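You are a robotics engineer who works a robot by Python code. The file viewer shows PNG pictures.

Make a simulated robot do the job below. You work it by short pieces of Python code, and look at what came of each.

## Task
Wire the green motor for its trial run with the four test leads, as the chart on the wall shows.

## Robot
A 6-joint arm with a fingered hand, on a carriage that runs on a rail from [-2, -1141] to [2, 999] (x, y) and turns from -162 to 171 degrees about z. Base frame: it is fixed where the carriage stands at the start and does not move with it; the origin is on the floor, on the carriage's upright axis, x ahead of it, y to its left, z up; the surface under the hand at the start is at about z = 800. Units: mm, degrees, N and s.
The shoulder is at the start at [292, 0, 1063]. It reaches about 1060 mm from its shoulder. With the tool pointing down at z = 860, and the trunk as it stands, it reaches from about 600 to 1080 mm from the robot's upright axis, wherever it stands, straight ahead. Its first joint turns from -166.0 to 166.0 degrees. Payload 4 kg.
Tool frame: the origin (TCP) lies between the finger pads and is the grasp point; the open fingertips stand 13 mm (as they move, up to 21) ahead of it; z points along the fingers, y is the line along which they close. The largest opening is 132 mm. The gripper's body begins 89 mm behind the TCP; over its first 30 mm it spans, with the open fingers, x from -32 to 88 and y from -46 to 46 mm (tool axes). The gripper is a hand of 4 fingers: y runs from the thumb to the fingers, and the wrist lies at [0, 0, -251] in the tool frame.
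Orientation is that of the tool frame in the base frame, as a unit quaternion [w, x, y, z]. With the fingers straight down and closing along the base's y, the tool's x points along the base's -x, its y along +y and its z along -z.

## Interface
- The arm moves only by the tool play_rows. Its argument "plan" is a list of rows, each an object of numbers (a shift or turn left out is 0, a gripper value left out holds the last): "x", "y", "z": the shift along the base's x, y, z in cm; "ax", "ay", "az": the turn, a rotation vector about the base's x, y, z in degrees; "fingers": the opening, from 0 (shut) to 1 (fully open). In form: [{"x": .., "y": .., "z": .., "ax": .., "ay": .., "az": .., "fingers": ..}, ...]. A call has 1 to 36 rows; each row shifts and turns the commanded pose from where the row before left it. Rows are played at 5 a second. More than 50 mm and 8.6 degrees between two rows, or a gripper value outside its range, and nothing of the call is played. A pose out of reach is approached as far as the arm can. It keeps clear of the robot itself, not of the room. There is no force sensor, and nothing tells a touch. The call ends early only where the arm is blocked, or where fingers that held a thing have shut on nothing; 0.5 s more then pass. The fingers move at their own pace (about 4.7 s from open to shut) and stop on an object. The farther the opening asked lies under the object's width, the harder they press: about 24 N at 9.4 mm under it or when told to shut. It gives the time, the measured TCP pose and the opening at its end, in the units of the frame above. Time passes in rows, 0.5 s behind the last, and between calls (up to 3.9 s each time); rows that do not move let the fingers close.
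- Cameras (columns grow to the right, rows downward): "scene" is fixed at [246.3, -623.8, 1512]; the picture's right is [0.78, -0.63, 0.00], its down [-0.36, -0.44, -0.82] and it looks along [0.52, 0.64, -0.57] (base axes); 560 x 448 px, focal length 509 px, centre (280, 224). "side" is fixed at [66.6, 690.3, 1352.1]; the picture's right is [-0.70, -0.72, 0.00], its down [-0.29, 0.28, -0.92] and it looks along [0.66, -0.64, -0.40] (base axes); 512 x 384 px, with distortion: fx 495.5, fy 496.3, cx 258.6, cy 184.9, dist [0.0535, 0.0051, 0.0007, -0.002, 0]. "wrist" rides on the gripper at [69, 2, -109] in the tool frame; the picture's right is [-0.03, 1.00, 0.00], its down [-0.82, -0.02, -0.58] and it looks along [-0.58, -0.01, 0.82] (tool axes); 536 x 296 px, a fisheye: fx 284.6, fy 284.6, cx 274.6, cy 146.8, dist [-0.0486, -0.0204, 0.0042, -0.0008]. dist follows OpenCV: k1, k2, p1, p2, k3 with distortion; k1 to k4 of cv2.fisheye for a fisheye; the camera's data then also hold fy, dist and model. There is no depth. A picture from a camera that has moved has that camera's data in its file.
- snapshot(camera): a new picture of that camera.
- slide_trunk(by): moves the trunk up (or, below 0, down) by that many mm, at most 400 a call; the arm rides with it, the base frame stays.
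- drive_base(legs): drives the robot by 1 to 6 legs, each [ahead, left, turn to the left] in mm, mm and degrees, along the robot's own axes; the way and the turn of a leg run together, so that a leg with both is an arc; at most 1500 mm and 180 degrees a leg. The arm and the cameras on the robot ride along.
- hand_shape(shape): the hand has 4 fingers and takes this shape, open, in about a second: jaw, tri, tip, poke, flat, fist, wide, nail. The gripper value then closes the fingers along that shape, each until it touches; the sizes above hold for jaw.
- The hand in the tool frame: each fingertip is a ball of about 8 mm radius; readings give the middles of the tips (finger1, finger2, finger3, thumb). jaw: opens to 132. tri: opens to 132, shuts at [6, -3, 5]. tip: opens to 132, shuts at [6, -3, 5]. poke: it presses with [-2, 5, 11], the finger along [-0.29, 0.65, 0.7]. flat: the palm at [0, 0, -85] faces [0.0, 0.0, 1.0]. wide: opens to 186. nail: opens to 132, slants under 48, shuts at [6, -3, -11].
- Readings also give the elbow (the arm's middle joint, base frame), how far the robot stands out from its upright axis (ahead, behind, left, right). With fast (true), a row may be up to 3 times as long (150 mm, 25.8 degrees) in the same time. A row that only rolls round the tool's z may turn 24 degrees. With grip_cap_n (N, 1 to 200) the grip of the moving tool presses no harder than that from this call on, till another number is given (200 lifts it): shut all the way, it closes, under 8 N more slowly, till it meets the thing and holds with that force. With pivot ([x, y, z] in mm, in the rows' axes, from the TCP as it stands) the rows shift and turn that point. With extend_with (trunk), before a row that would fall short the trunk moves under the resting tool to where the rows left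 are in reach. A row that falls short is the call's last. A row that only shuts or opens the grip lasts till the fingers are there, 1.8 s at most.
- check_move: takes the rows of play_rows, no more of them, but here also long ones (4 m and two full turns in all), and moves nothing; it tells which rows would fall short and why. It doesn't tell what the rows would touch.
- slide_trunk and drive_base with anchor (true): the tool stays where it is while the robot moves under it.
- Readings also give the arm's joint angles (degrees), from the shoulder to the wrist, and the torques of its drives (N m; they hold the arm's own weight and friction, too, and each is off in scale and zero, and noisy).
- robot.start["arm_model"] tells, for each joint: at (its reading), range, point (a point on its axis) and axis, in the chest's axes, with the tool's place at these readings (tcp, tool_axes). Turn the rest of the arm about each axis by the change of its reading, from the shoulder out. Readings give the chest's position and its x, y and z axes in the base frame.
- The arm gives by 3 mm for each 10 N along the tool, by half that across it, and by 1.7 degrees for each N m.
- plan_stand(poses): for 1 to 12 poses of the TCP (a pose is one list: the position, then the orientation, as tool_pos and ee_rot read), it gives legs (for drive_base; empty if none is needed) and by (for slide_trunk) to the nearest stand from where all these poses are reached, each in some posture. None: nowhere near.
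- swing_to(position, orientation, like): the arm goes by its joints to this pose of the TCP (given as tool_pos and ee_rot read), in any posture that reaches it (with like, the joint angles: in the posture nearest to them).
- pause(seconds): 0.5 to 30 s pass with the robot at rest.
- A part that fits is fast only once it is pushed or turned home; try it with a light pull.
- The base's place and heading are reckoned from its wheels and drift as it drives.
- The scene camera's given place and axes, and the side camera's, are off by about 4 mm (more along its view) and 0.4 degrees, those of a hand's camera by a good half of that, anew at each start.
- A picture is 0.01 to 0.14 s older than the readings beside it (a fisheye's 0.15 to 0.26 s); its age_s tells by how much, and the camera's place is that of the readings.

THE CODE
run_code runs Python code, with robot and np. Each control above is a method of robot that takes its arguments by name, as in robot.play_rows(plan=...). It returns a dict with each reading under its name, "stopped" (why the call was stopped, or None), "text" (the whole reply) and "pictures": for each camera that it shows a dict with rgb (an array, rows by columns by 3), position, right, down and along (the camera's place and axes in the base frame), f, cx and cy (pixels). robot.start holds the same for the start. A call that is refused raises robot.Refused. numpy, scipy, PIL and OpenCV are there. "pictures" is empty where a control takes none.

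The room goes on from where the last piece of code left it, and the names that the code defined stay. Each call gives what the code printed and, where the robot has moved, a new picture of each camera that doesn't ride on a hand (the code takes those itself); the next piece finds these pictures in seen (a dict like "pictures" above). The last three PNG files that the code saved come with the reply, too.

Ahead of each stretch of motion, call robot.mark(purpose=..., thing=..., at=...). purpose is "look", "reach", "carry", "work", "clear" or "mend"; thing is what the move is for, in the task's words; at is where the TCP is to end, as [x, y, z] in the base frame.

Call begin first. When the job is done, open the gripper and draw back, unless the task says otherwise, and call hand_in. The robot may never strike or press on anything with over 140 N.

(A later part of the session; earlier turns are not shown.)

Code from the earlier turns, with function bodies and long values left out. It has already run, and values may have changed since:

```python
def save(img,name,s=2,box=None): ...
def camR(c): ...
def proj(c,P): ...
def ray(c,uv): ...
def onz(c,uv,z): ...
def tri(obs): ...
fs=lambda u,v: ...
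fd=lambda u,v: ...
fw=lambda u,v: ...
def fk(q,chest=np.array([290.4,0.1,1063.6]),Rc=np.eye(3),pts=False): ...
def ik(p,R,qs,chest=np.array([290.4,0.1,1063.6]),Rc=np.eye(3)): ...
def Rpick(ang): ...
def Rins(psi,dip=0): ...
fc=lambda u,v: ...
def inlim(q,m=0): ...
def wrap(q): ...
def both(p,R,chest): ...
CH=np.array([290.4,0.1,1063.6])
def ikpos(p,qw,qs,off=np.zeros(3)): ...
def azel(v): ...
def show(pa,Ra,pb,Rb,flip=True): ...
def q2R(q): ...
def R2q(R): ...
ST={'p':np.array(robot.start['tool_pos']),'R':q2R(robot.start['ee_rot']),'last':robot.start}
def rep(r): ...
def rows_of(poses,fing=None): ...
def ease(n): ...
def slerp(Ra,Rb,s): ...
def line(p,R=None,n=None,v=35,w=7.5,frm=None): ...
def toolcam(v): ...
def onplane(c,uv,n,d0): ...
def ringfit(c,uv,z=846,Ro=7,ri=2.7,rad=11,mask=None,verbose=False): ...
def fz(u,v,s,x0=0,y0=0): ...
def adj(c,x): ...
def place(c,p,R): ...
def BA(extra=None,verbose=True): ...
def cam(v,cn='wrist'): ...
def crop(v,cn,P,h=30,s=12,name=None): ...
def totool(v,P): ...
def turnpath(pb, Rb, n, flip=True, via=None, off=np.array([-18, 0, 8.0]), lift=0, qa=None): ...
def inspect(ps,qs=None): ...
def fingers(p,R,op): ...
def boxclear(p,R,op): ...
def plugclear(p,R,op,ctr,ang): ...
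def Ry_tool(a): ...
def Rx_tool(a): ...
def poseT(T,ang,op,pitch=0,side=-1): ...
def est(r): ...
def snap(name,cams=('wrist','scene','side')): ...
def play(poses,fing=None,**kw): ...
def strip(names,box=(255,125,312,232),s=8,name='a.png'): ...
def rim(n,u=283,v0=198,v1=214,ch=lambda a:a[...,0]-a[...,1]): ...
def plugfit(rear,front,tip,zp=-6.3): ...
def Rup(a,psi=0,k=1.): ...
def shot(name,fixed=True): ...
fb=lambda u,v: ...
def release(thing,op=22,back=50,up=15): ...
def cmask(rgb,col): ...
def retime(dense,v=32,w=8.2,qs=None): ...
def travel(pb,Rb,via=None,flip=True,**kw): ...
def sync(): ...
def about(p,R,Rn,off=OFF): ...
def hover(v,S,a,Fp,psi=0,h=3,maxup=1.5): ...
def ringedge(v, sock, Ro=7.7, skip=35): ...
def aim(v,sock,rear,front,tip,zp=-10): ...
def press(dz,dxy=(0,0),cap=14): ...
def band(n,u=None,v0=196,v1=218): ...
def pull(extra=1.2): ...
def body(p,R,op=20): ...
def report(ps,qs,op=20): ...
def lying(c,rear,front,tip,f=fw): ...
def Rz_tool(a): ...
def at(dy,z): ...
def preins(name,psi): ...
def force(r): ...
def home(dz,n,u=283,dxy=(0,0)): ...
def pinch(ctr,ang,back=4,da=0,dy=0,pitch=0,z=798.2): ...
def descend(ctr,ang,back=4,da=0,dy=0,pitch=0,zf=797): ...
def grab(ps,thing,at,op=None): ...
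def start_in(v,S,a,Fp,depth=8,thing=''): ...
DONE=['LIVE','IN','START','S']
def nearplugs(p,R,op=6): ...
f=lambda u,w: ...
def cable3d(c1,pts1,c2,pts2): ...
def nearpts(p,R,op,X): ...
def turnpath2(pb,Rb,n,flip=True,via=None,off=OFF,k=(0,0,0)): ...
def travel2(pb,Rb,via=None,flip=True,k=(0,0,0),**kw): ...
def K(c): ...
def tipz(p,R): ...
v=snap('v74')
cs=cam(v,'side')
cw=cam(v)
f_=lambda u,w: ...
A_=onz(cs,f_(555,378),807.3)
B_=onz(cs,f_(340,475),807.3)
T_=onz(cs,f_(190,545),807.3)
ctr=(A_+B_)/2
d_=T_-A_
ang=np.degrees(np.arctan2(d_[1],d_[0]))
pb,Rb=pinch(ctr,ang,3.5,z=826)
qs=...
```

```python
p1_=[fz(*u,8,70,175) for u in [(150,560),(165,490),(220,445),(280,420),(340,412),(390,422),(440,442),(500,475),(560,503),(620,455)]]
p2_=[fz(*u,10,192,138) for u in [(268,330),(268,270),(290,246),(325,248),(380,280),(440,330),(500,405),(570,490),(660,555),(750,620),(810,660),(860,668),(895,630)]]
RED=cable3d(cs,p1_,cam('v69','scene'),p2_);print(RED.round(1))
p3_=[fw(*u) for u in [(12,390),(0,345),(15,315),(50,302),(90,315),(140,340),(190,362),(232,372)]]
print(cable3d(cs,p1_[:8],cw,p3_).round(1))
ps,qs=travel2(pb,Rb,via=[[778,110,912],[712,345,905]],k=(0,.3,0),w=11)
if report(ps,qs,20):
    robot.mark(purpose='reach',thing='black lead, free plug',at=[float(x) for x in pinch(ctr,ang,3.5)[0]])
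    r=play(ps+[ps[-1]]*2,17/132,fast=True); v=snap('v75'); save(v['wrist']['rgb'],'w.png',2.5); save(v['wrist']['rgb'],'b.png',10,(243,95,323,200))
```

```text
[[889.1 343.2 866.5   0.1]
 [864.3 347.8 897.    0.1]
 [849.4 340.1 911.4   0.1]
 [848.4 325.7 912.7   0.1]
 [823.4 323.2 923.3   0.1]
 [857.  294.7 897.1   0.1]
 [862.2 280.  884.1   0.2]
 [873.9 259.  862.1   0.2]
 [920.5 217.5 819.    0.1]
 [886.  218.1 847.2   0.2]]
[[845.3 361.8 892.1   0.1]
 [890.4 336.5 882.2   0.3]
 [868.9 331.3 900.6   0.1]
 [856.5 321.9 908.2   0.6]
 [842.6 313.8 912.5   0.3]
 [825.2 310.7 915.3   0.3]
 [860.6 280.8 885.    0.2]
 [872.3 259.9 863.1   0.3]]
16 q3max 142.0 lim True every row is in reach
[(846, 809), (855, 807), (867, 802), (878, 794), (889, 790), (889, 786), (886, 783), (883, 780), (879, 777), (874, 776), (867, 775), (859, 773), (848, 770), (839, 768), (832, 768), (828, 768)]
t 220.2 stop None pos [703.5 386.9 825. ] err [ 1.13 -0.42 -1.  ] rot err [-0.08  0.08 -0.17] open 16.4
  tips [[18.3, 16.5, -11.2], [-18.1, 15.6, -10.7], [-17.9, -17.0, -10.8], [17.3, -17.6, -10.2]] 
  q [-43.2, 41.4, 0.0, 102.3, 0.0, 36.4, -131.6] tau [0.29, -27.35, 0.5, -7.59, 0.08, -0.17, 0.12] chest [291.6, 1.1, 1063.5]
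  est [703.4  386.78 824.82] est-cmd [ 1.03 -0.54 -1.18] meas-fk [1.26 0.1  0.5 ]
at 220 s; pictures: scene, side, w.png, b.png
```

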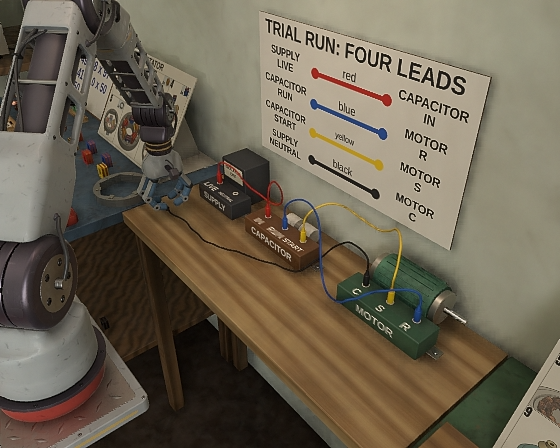

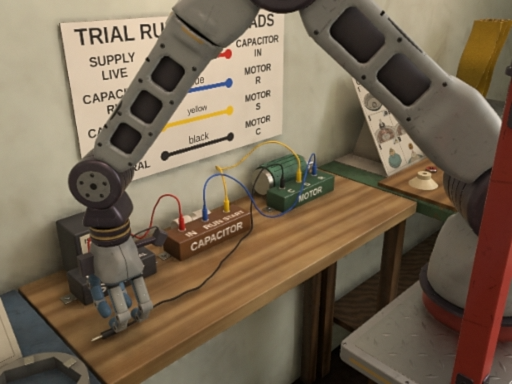

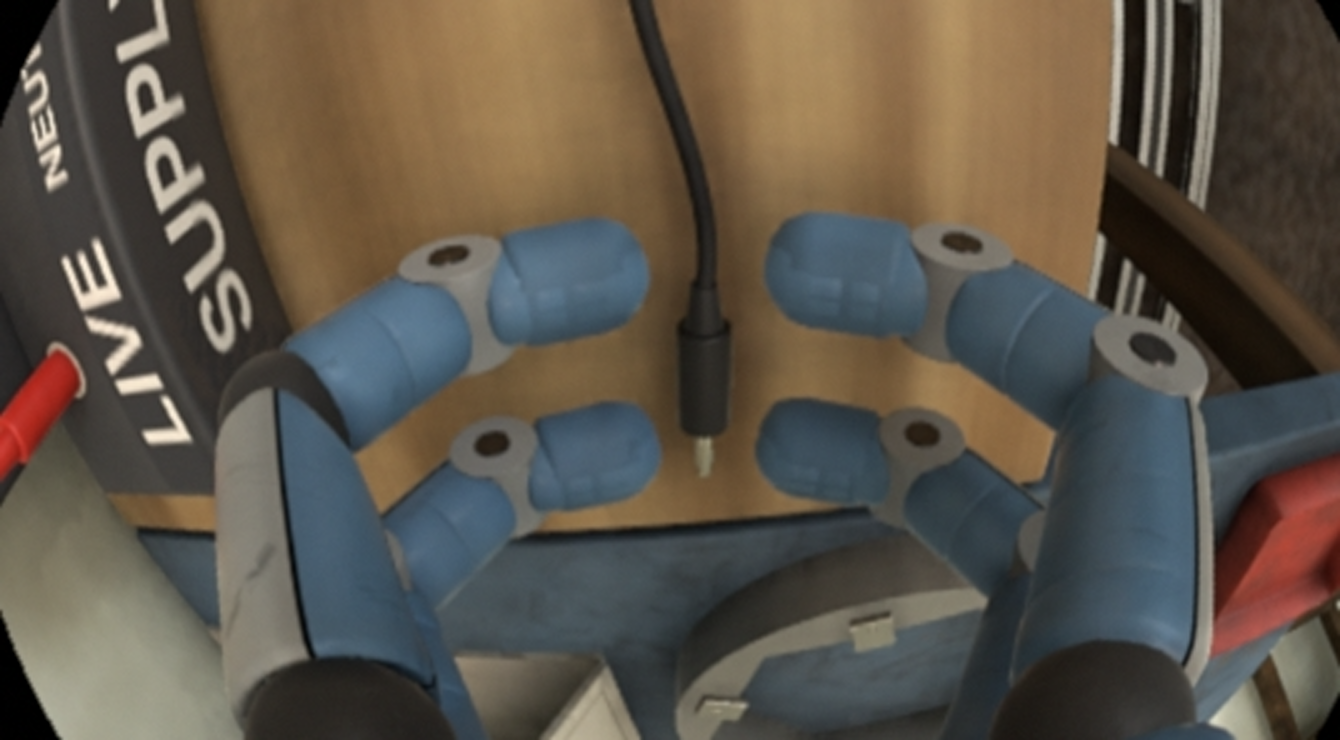

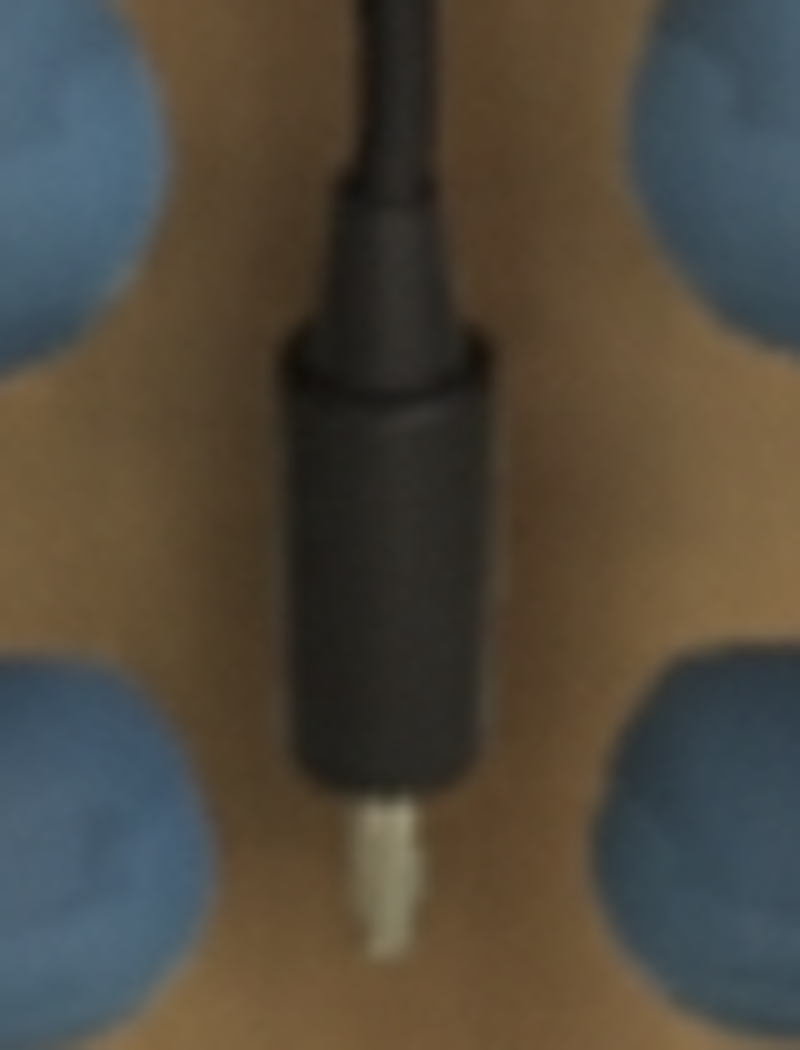

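```python
sync(); ctr,ang=lying(cam(v),(387,397),(387,800),(386,962),f=lambda u,w:fz(u,w,10,243,95))
r=grab(descend(ctr,ang,3.5),'black lead plug to SUPPLY NEUTRAL',[853,293,900]); v=shot('v76')
```

```text
ctr [705.64 407.85 807.3 ] ang 84.23208049240768 len 26.531523864985452 17.22057279344536
t 221.7 stop None pos [703.2 388.4 797.5] err [-0.27  1.95  0.5 ] rot err [ 0.    0.   -0.23] open 16.8
  tips [[18.3, 16.5, -11.2], [-18.1, 15.6, -10.7], [-17.9, -17.0, -10.8], [17.5, -16.3, -11.5]] 
  q [-43.3, 44.2, 0.0, 102.3, 0.0, 33.6, -130.7] tau [-0.3, -26.48, 0.79, -7.21, 0.01, 0.05, 0.22] chest [291.5, 1.1, 1063.5]
  est [702.84 387.78 797.24] est-cmd [-0.63  1.32  0.24] meas-fk [1.69 0.94 0.63]
t 223.5 stop None pos [702.8 388.3 797.4] err [-0.67  1.85  0.4 ] rot err [-0.08  0.09 -0.23] open 2.1
  tips [[18.1, 7.3, -9.8], [-18.1, 11.2, -11.0], [-18.0, -11.2, -10.4], [18.0, -8.9, -11.4]] 
  q [-43.3, 44.2, 0.0, 102.3, 0.0, 33.7, -130.6] tau [0.42, -26.63, 0.21, -7.11, -0.01, -0.2, 0.15] chest [291.5, 1.1, 1063.5]
  est [702.49 387.56 797.2 ] est-cmd [-0.98  1.1   0.2 ] meas-fk [1.61 1.14 0.53]
t 224.9 stop None pos [702.1 387.  824.8] err [-1.37  0.55 -0.2 ] rot err [-0.08  0.09 -0.23] open 2.0
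  tips [[18.1, 7.3, -9.8], [-18.1, 11.2, -11.0], [-18.0, -11.2, -10.4], [18.0, -8.9, -11.4]] 
  q [-43.3, 41.3, 0.0, 102.4, 0.0, 36.4, -130.7] tau [-0.39, -26.23, 0.19, -7.91, -0.02, -0.07, 0.24] chest [291.6, 1.1, 1063.5]
  est [702.21 387.04 825.06] est-cmd [-1.26  0.58  0.06] meas-fk [ 0.91 -0.17 -0.24]
side crop origin 70 294 scale 12
scene crop origin 131 166 scale 12
at 225 s; pictures: scene, side, w.png, b.png, a.png
```

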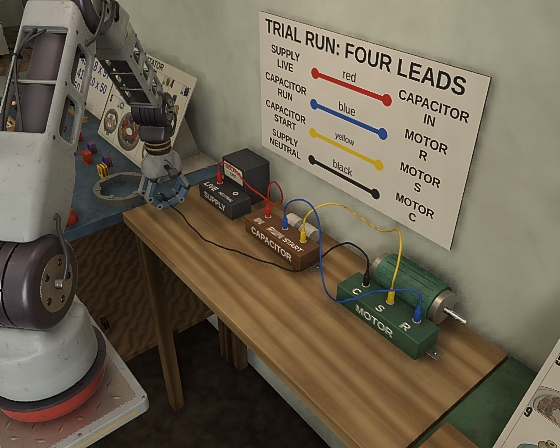

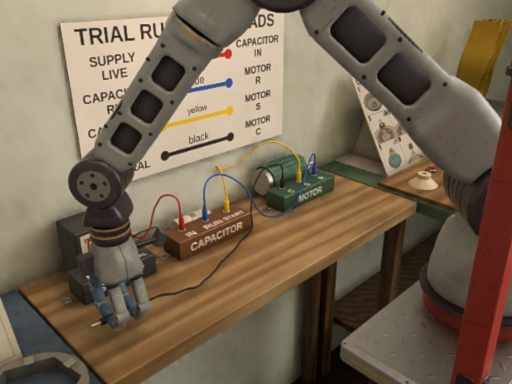

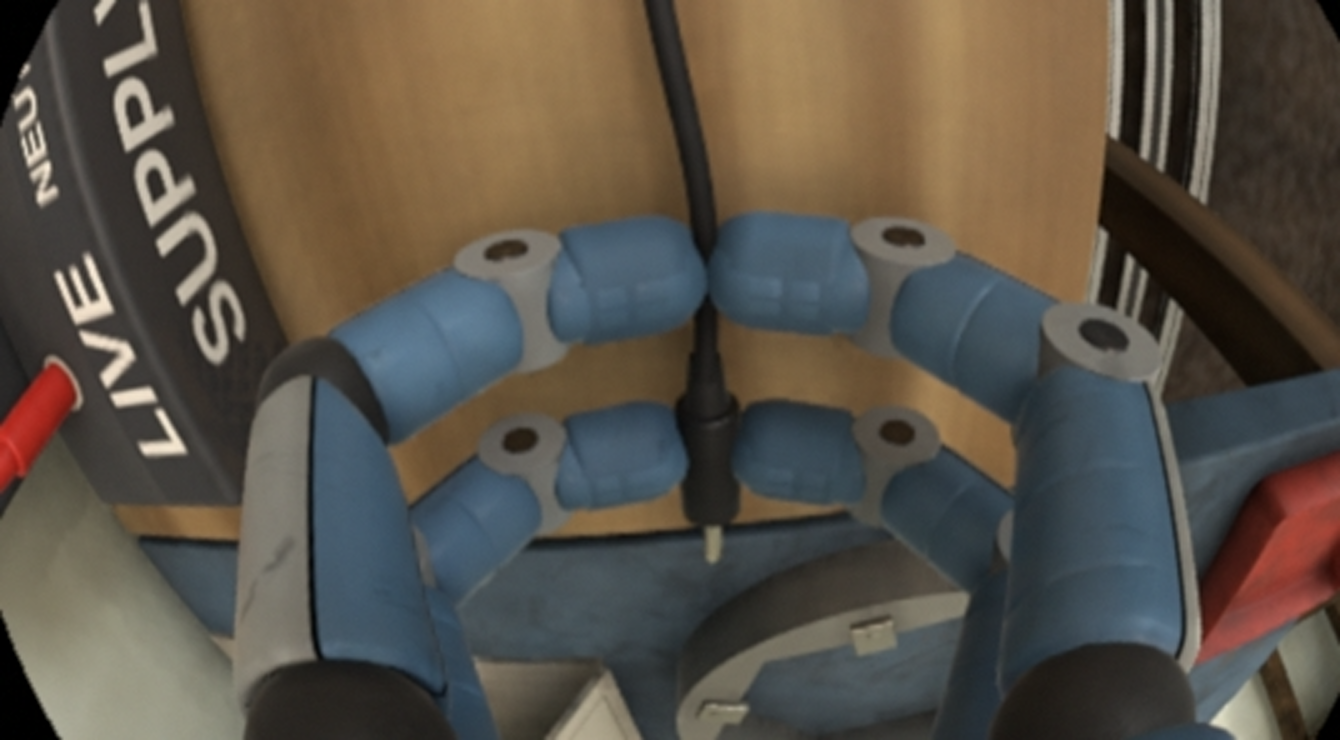

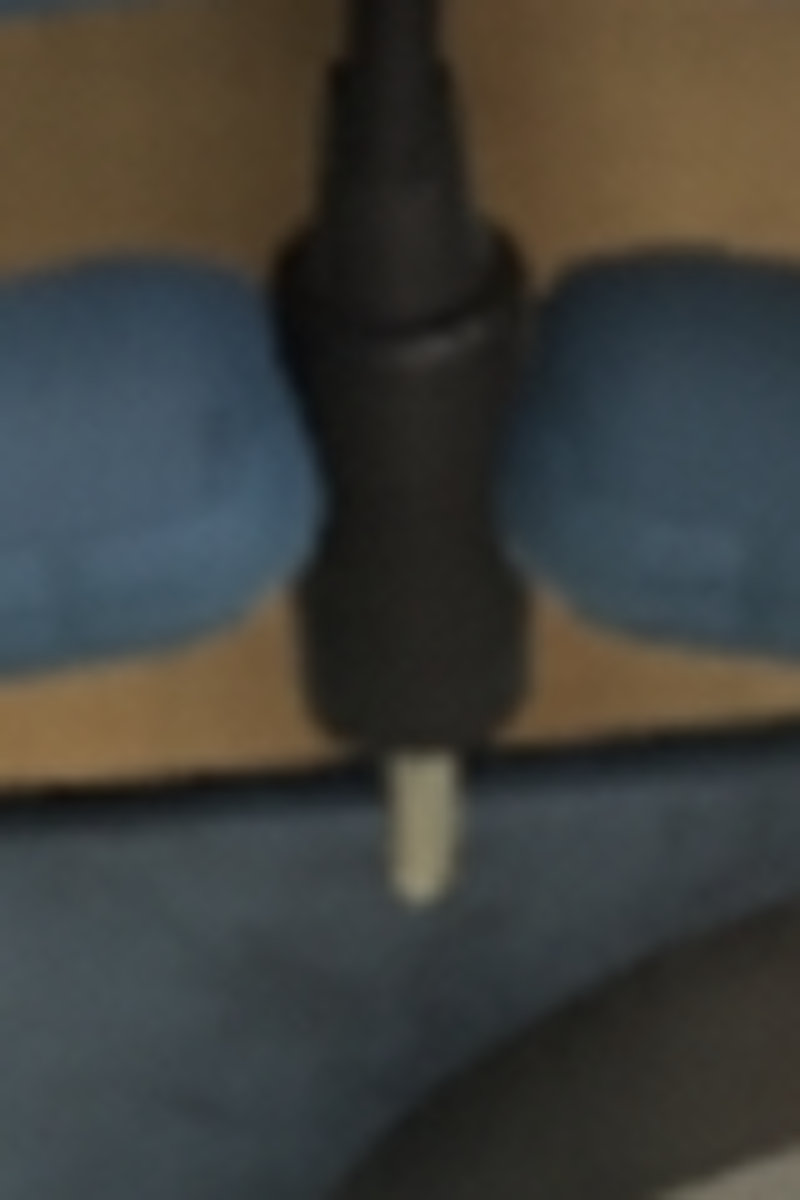

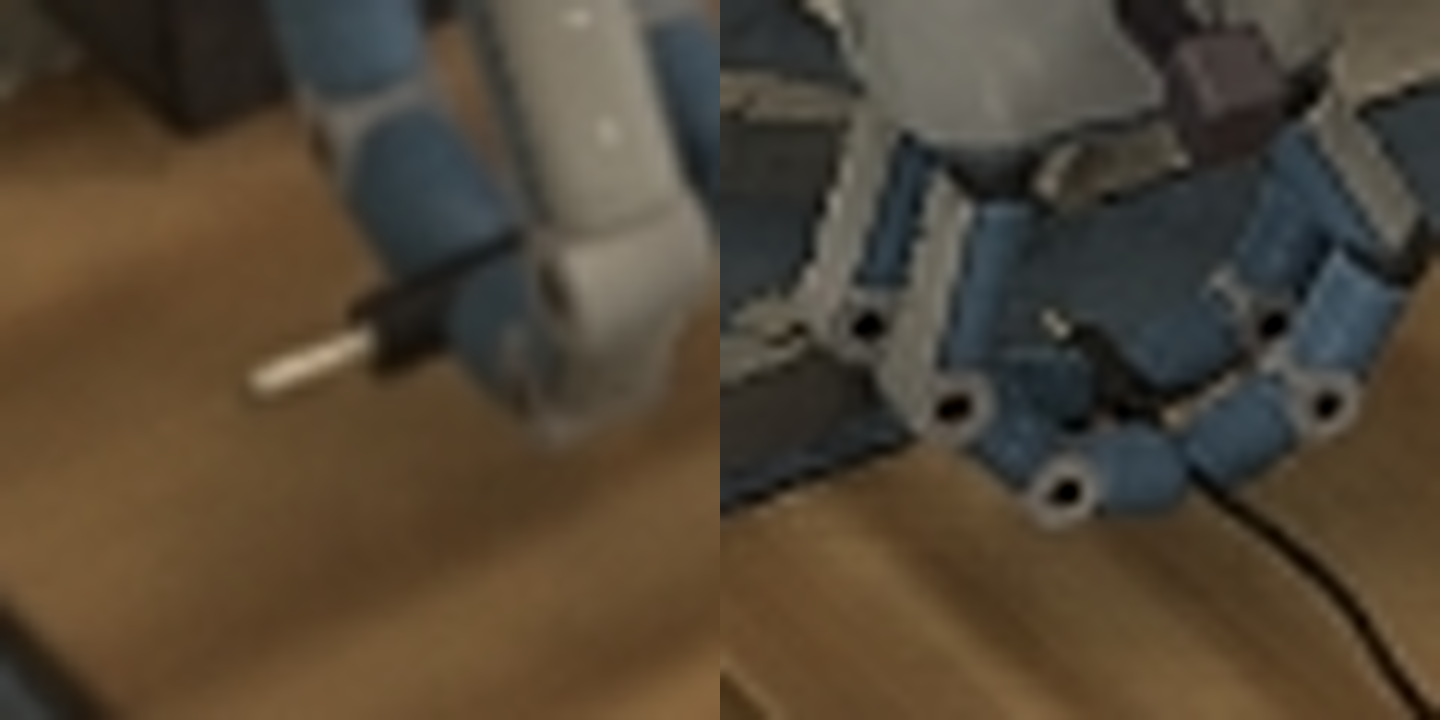

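```python
REDP=np.array([(845,362,892),(846,354,905),(849,340,911),(850,325,912),(853,309,905),(857,295,897),(861,280,885),(873,259,862)],float)
RD=np.vstack([np.linspace(a_,b_,8) for a_,b_ in zip(REDP,REDP[1:])])
sync();PSI=0;pb,Rb=preins('NEUT',PSI)
ps,qs=travel2(pb,Rb,via=[[712,375,903],[780,298,915]],flip=True)
ok=report(ps,qs,6);c1=[nearplugs(*x,6) for x in ps];c2=[nearpts(*x,6,RD) for x in ps];c3=[tipz(*x) for x in ps];print(c1,c2,c3,qs[-1],sep='\n')
if ok and min(c1)>15 and min(c2)>8 and min(c3)>12:
    r=play(ps+[ps[-1]]*2); v=shot('v77')
```

```text
19 q3max 125.2 lim True every row is in reach
[(830, 763), (836, 763), (844, 765), (854, 768), (862, 770), (869, 773), (875, 774), (880, 776), (885, 778), (888, 782), (891, 787), (893, 791), (895, 796), (896, 802), (891, 810), (882, 820), (875, 828), (869, 833), (865, 835)]
[79, 77, 75, 72, 69, 67, 66, 64, 62, 58, 54, 51, 47, 43, 40, 37, 35, 34, 33]
[85, 82, 80, 79, 79, 80, 78, 75, 73, 71, 68, 63, 57, 51, 44, 34, 26, 21, 18]
[103, 102, 101, 99, 96, 93, 89, 84, 78, 71, 64, 55, 47, 37, 29, 24, 21, 19, 18]
[ -44.7    52.57    0.    125.17 -135.27   88.37  -91.61]
t 229.1 stop None pos [837.5 292.  914. ] err [ 0.01 -0.76 -1.4 ] rot err [ 0.24  0.32 -0.24] open 1.7
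  tips [[17.1, 6.4, -10.6], [-18.1, 11.2, -11.0], [-18.0, -11.2, -10.4], [18.0, -8.9, -11.4]] 
  q [-44.9, 52.5, 0.0, 125.3, -134.9, 88.1, -91.3] tau [-0.35, -26.19, 0.58, -4.45, 0.11, 1.12, 0.11] chest [291.6, 1.1, 1063.5]
  est [837.23 292.3  914.31] est-cmd [-0.26 -0.45 -1.09] meas-fk [ 1.55 -0.61 -0.32]
side crop origin 97 210 scale 12
scene crop origin 200 153 scale 12
at 229 s; pictures: scene, side, w.png, b.png, a.png
```

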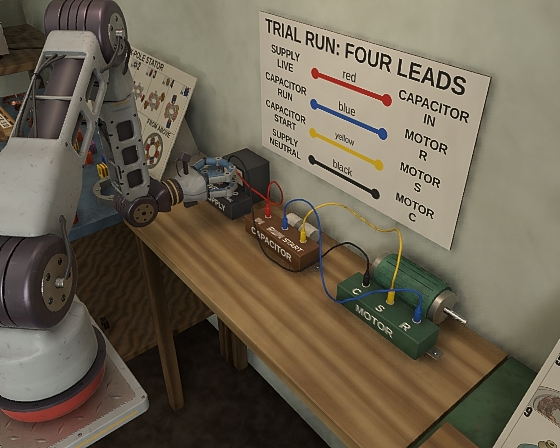

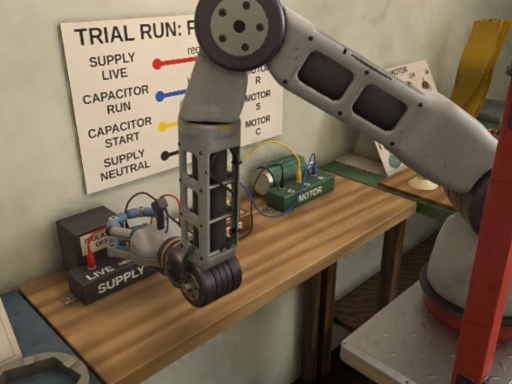

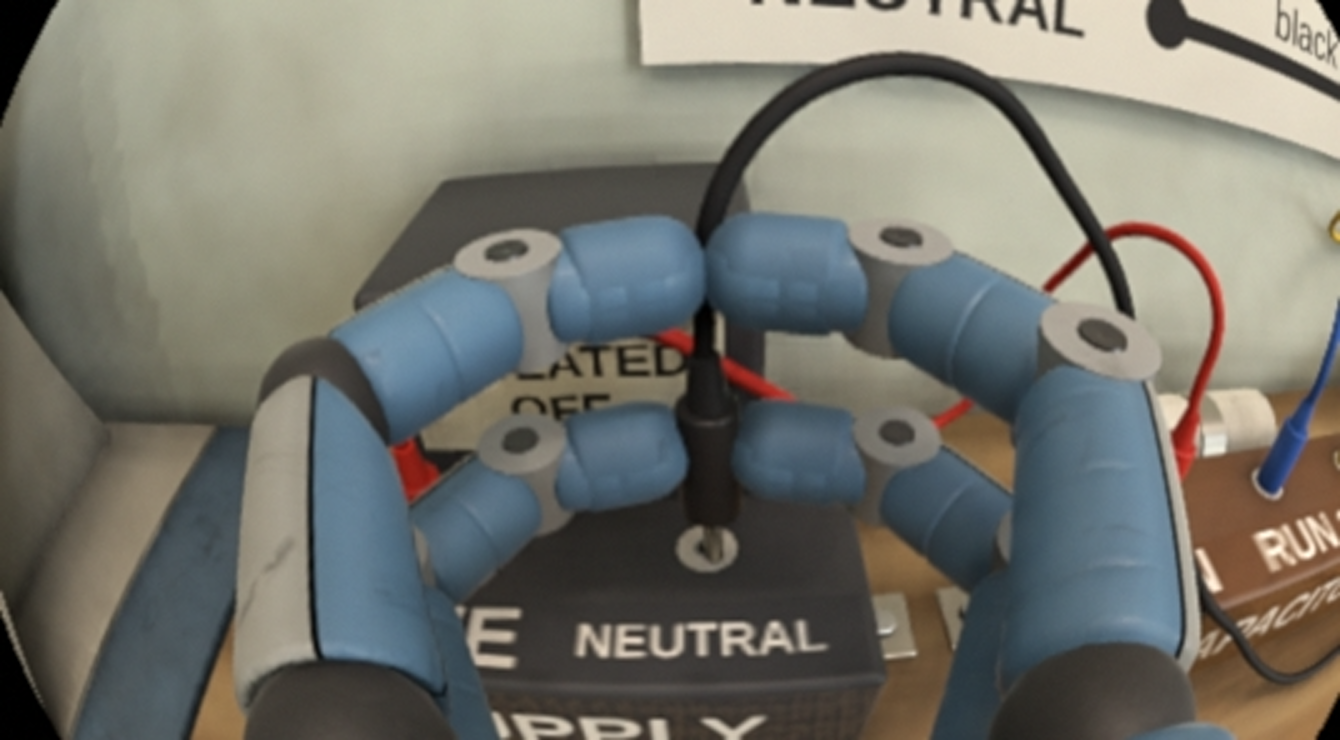

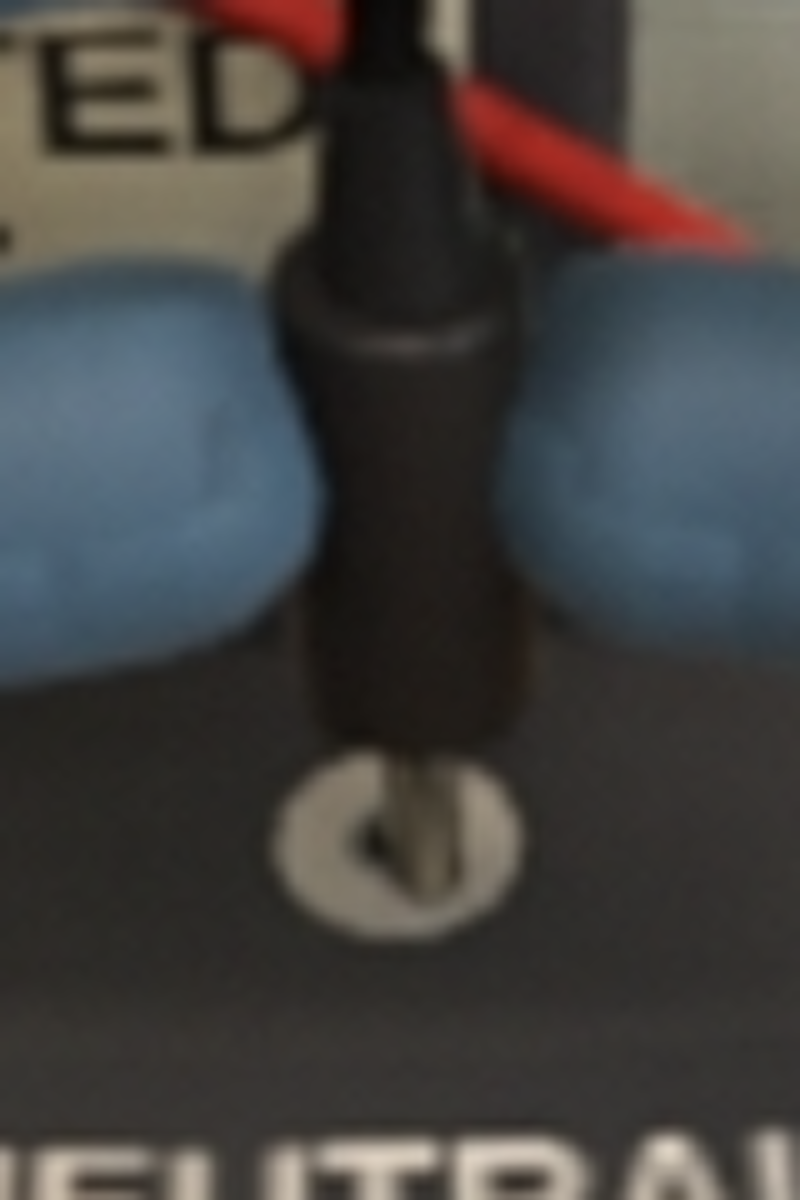

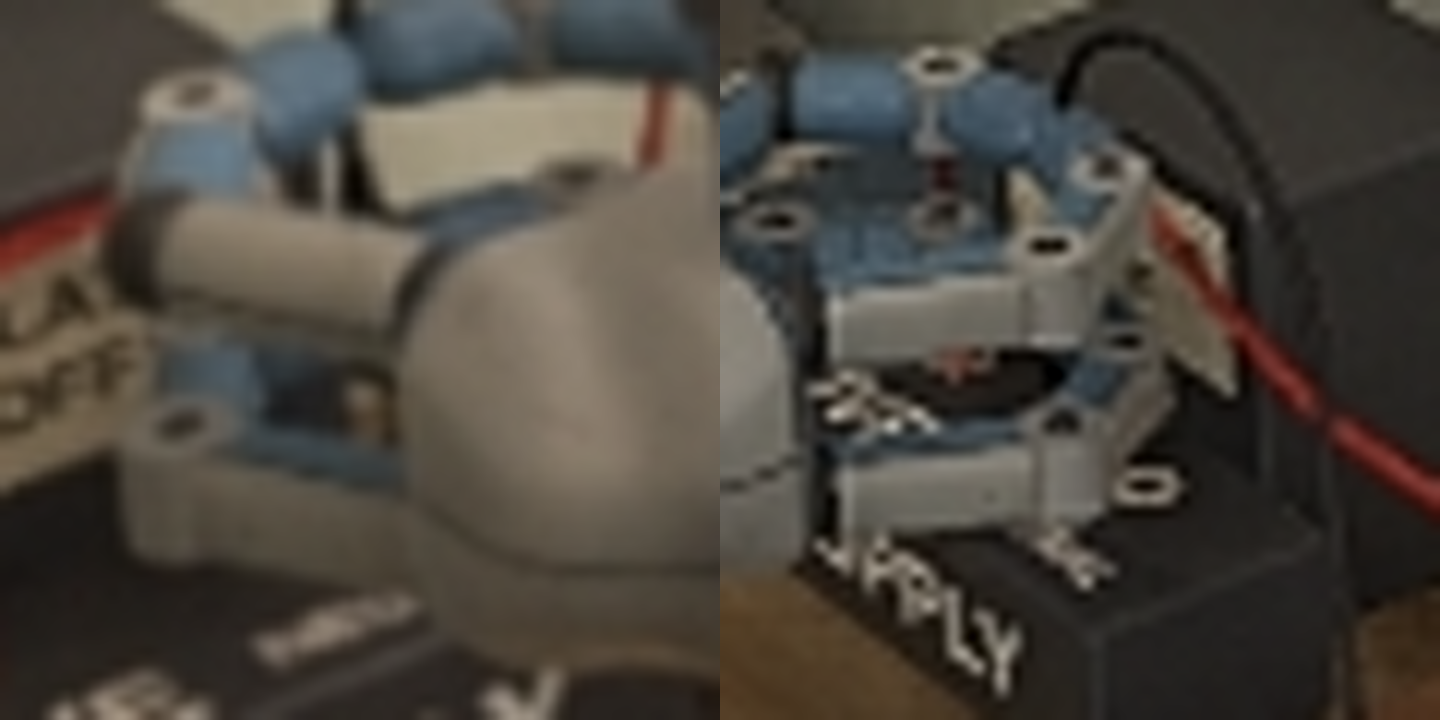

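```python
S,a,Fp=aim(v,(398,843),(400,343),(420,757),(428,906),-9.3); r=hover(v,S,a,Fp,psi=PSI,h=2.3); v=shot('v78',False)
im=v['wrist']['rgb'].astype(float)/255;save((255*im**.55).astype(np.uint8),'b.png',10,(243,135,323,255))
```

```text
ring [844.33 292.67   7.69] n 37 sd 0.14 eye [844.16 292.72]
s,y,pitch,yaw [15.98  0.16 -1.44  1.79] res [-0.01 -0.13  0.03  0.34 -0.02 -0.2 ] front [-33.96   0.66  -9.7 ] tip [-50.95   1.19 -10.13]
socket [844.33 292.67 846.4 ] tip [826.8  291.38 863.42] diff [ 17.53   1.3  -17.02] axis [-1.78 -1.53]
t 230.6 stop None pos [853.6 292.8 900.6] err [0.13 0.79 0.75] rot err [ 0.16 -0.02 -0.32] open 1.7
  tips [[17.1, 6.4, -10.6], [-18.1, 11.2, -11.0], [-18.0, -11.2, -10.4], [18.0, -8.9, -11.4]] 
  q [-43.4, 55.8, 0.0, 122.1, -136.3, 90.0, -89.5] tau [-0.22, -27.37, 0.54, -4.18, -0.01, 1.01, 0.19] chest [291.6, 1.1, 1063.5]
  est [853.29 292.41 901.12] est-cmd [-0.17  0.4   1.27] meas-fk [ 1.61  0.55 -0.66]
at 231 s; pictures: scene, side, w.png, b.png
```

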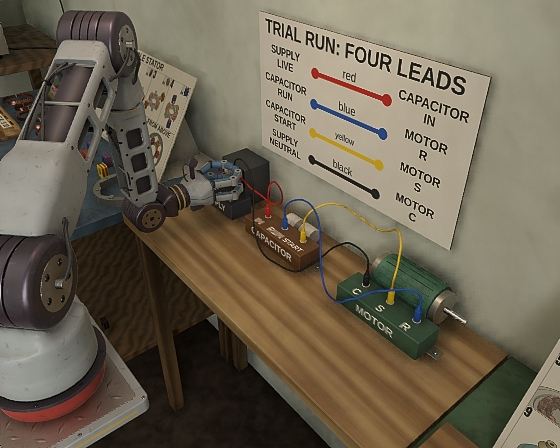

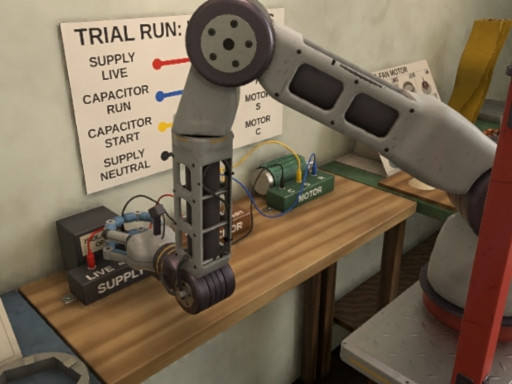

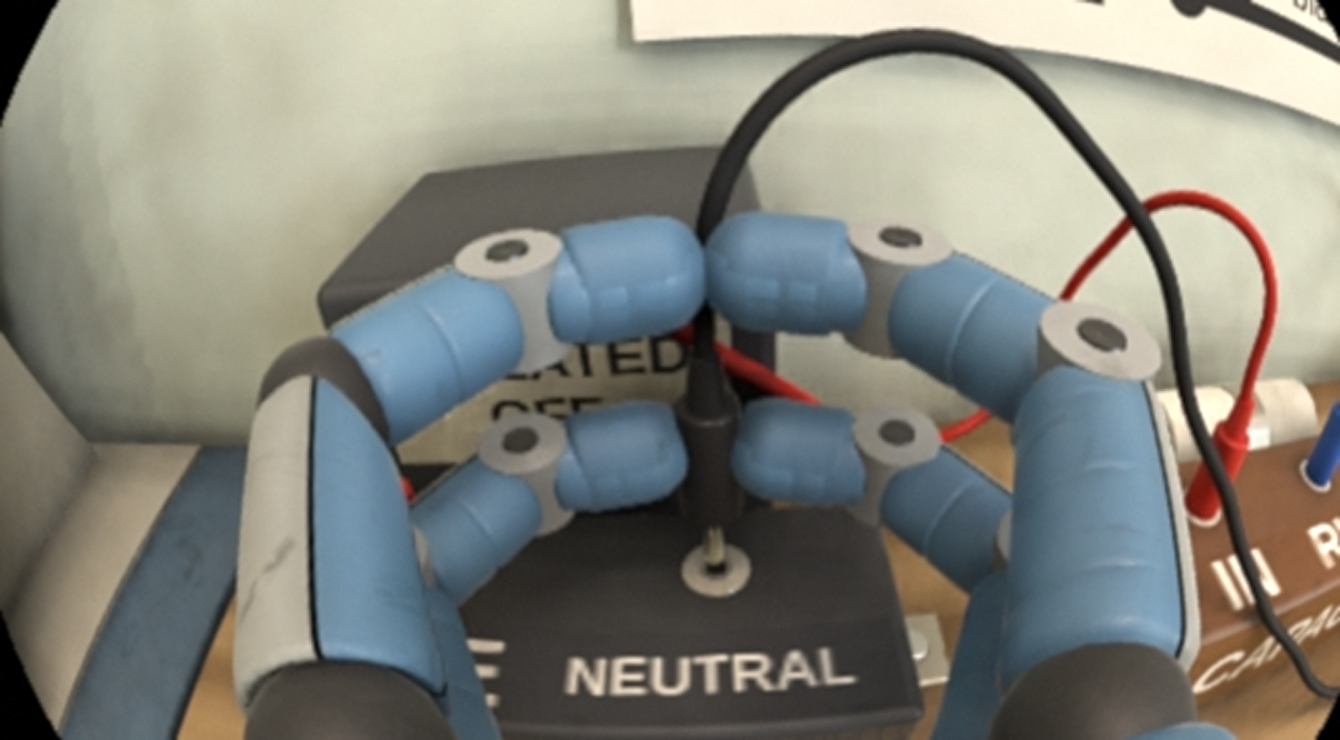

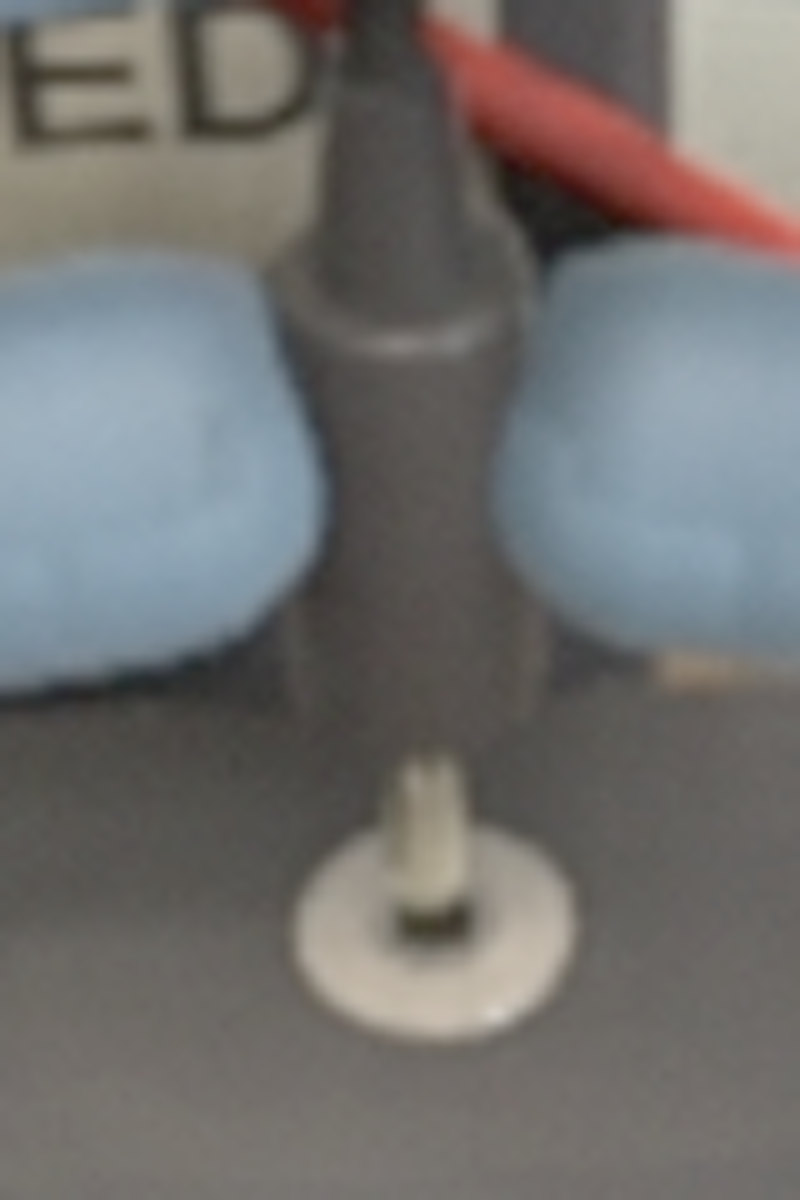

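```python
S,a,Fp=aim(v,(435,928),(400,343),(421,757),(430,908),-9.3)
ps=start_in(v,S,a,Fp,depth=7.5,thing='black lead plug into SUPPLY NEUTRAL')
r=play(ps+[ps[-1]]); v=snap('v79'); save(v['wrist']['rgb'],'b.png',10,(243,135,323,255)); print(force(r))
```

```text
ring [844.82 292.68   7.6 ] n 37 sd 0.12 eye [844.7 292.7]
s,y,pitch,yaw [16.    0.18 -1.61  1.92] res [-0.02 -0.16  0.05  0.41 -0.03 -0.24] front [-33.99   0.72  -9.75] tip [-50.97   1.29 -10.23]
socket [844.82 292.68 846.4 ] tip [844.41 292.91 849.88] diff [ 0.42 -0.23 -3.48] axis [-0.11  0.03]
lean [-0.06  0.02 -0.  ]
t 231.9 stop None pos [854.5 292.9 889.9] err [ 0.8   0.7  -0.23] rot err [ 0.24 -0.18 -0.24] open 1.6
  tips [[17.1, 6.4, -10.6], [-18.1, 11.2, -11.0], [-18.6, -11.6, -10.2], [18.0, -8.9, -11.4]] 
  q [-43.3, 57.4, 0.0, 121.2, -136.5, 90.5, -89.0] tau [0.13, -25.21, 0.44, -3.47, 0.11, 0.15, 0.22] chest [291.5, 1.1, 1063.5]
  est [854.4  292.81 890.15] est-cmd [0.7  0.61 0.02] meas-fk [ 1.26  0.06 -0.22]
4.4
at 232 s; pictures: scene, side, b.png
```

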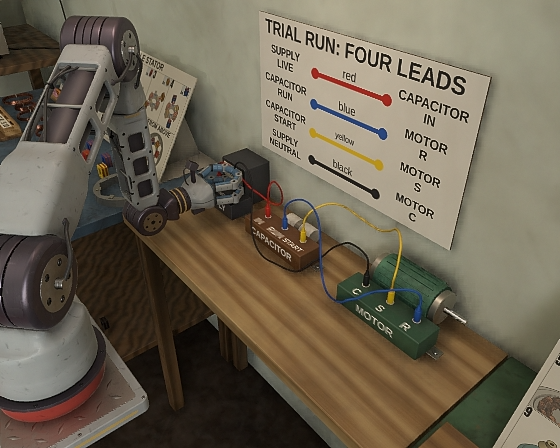

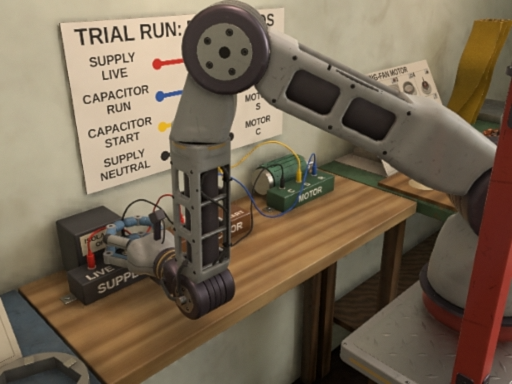

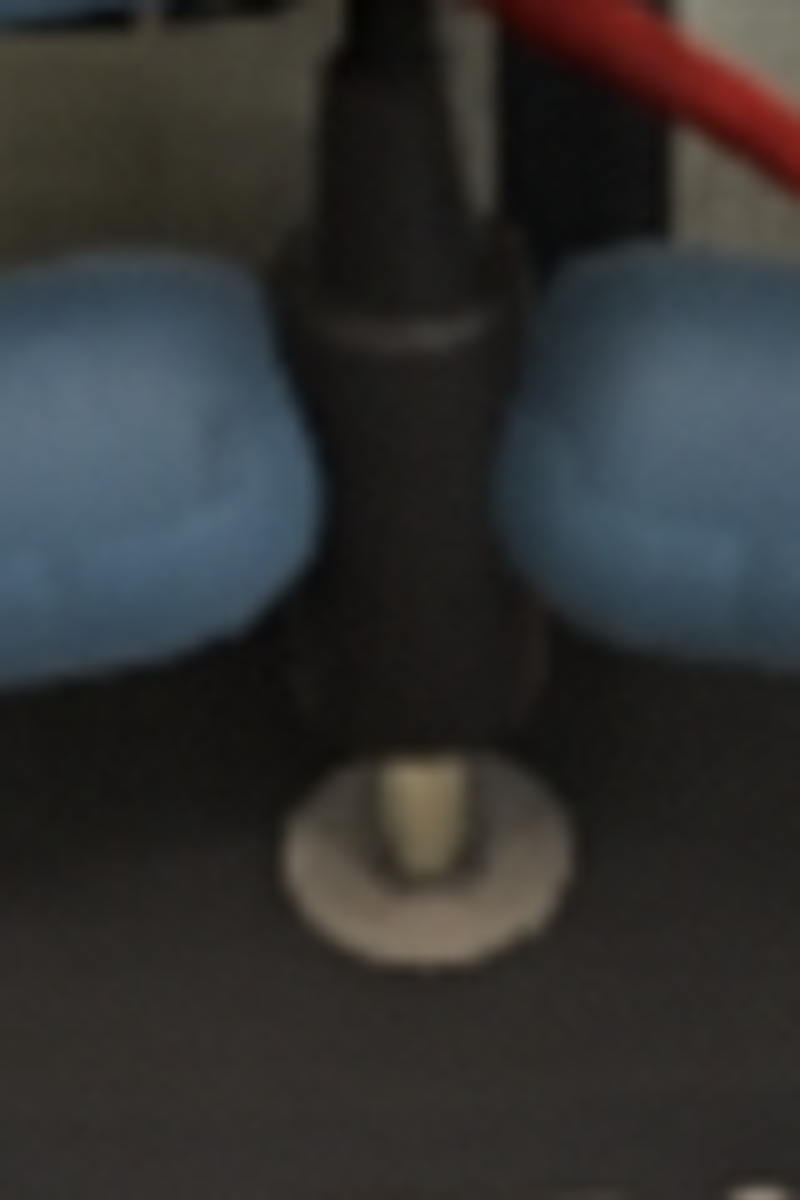

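```python
home(17.5,'v80',u=285)
```

```text
t 234.0 stop None pos [854.5 292.3 878. ] err [0.8  0.1  5.37] rot err [ 0.32 -0.34 -0.33] open 0.4
  tips [[18.3, 6.7, -10.4], [-17.8, 11.2, -12.2], [-18.0, -11.4, -11.1], [17.7, -7.1, -9.8]] 
  q [-43.3, 59.3, 0.0, 120.1, -136.4, 91.2, -88.4] tau [-0.58, -15.73, 0.61, -0.72, -0.4, -3.4, 0.21] chest [291.0, 0.8, 1063.7]
  est [854.83 292.74 877.71] est-cmd [1.13 0.54 5.08] meas-fk [ 0.54 -0.83  0.68]
press N 18.5 band (np.float64(3.22), np.float64(211.76))
t 235.1 stop None pos [854.3 292.5 879.1] err [ 0.6  0.3 -1.8] rot err [ 0.16 -0.02 -0.16] open 0.4
  tips [[18.3, 6.7, -10.4], [-17.8, 11.2, -12.2], [-18.0, -11.4, -11.1], [17.7, -7.1, -9.8]] 
  q [-43.3, 58.9, 0.0, 120.5, -136.5, 91.0, -88.6] tau [-0.19, -28.21, 0.63, -4.69, 0.01, 1.57, 0.22] chest [291.6, 1.1, 1063.4]
  est [854.21 292.56 879.24] est-cmd [ 0.51  0.36 -1.66] meas-fk [ 1.25 -0.19 -0.03]
pull N -1.3 band (np.float64(3.12), np.float64(213.76))
at 235 s; pictures: scene, side, a.png
```

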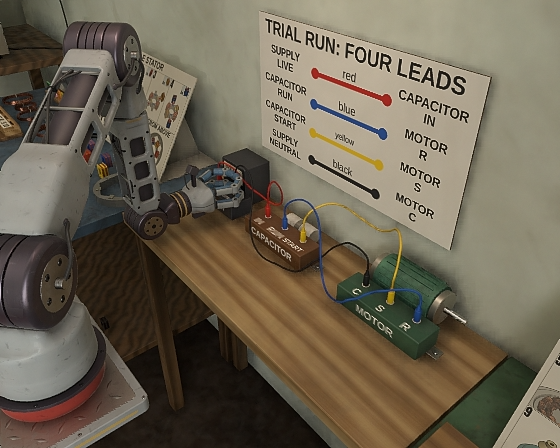

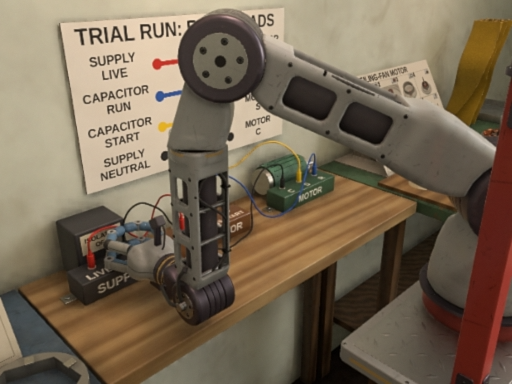

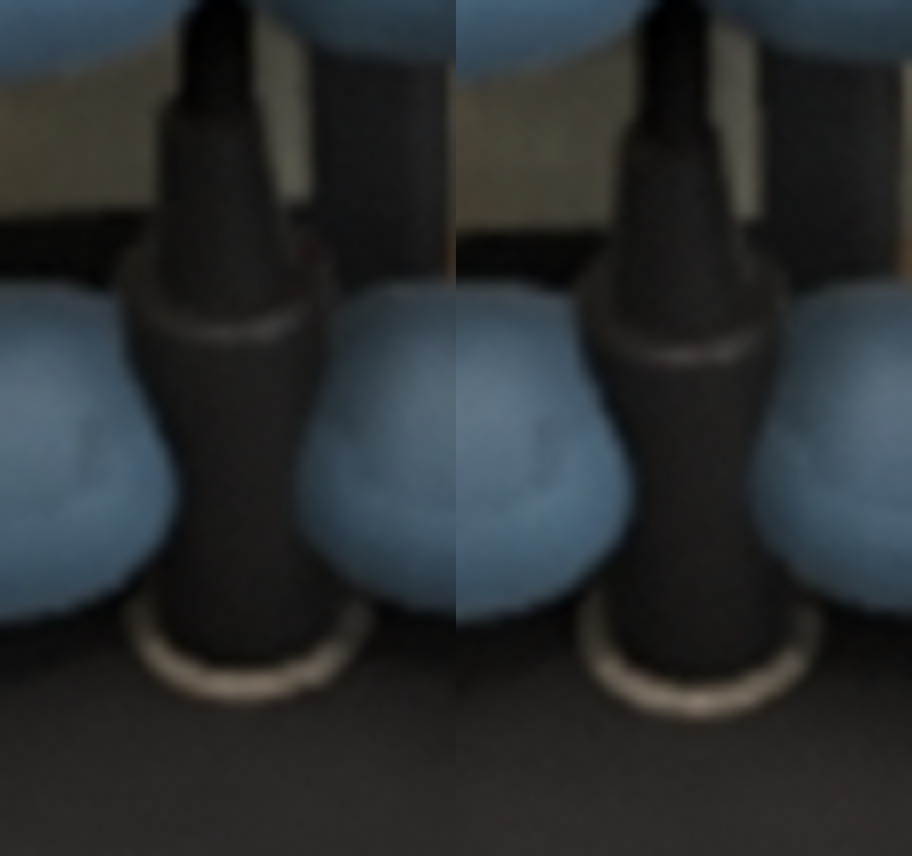

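```python
DONE.append('NEUT')
p0,R0=ST['p'].copy()+[0,0,-1.5],ST['R'];h_=R0[:,2]*[1,1,0];h_/=np.linalg.norm(h_)
ss=ease(11)
ps=[(p0,R0)]*5+[(p0-h_*125*s+np.array([0,0,85])*s**2,R0) for s in ss]
rows=rows_of(ps,22/132)
for i,row in enumerate(rows): row['fingers']=22/132 if i<5 or ss[i-5]<.4 else 70/132
print(robot.check_move(plan=rows)['text'].split('\n')[0]);print([q.round(0) for q in both(*ps[-1],CH)[:2]])
if robot.check_move(plan=rows)['text'].startswith('every row'):
    robot.mark(purpose='clear',thing='black lead plug in SUPPLY NEUTRAL',at=[float(x) for x in ps[-1][0]])
    r=robot.play_rows(plan=rows);ST['p'],ST['R']=ps[-1];rep(r)
    v=snap('v81'); save(v['wrist']['rgb'],'w.png',2.5)
    save(v['scene']['rgb'],'a.png',5,(190,140,470,370));save(v['side']['rgb'],'b.png',4.5,(45,125,345,315))
```

```text
every row is in reach
[array([-57.,  45.,   0., 138.,  58., -93.,  94.]), array([ -57.,   45.,    0.,  138., -122.,   93.,  -86.])]
t 238.7 stop None pos [729.2 292.7 962.1] err [ 0.5   0.45 -2.3 ] rot err [ 0.08  0.06 -0.24] open 70.5
  tips [[17.3, 42.0, 3.4], [-18.3, 43.3, 3.7], [-18.1, -43.4, 3.3], [19.5, -43.0, 3.7]] 
  q [-57.6, 45.2, 0.0, 138.0, -122.0, 93.1, -85.4] tau [0.64, -23.15, 0.34, -3.45, 0.05, 0.97, 0.14] chest [291.6, 1.1, 1063.4]
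at 239 s; pictures: scene, side, w.png, a.png, b.png
```

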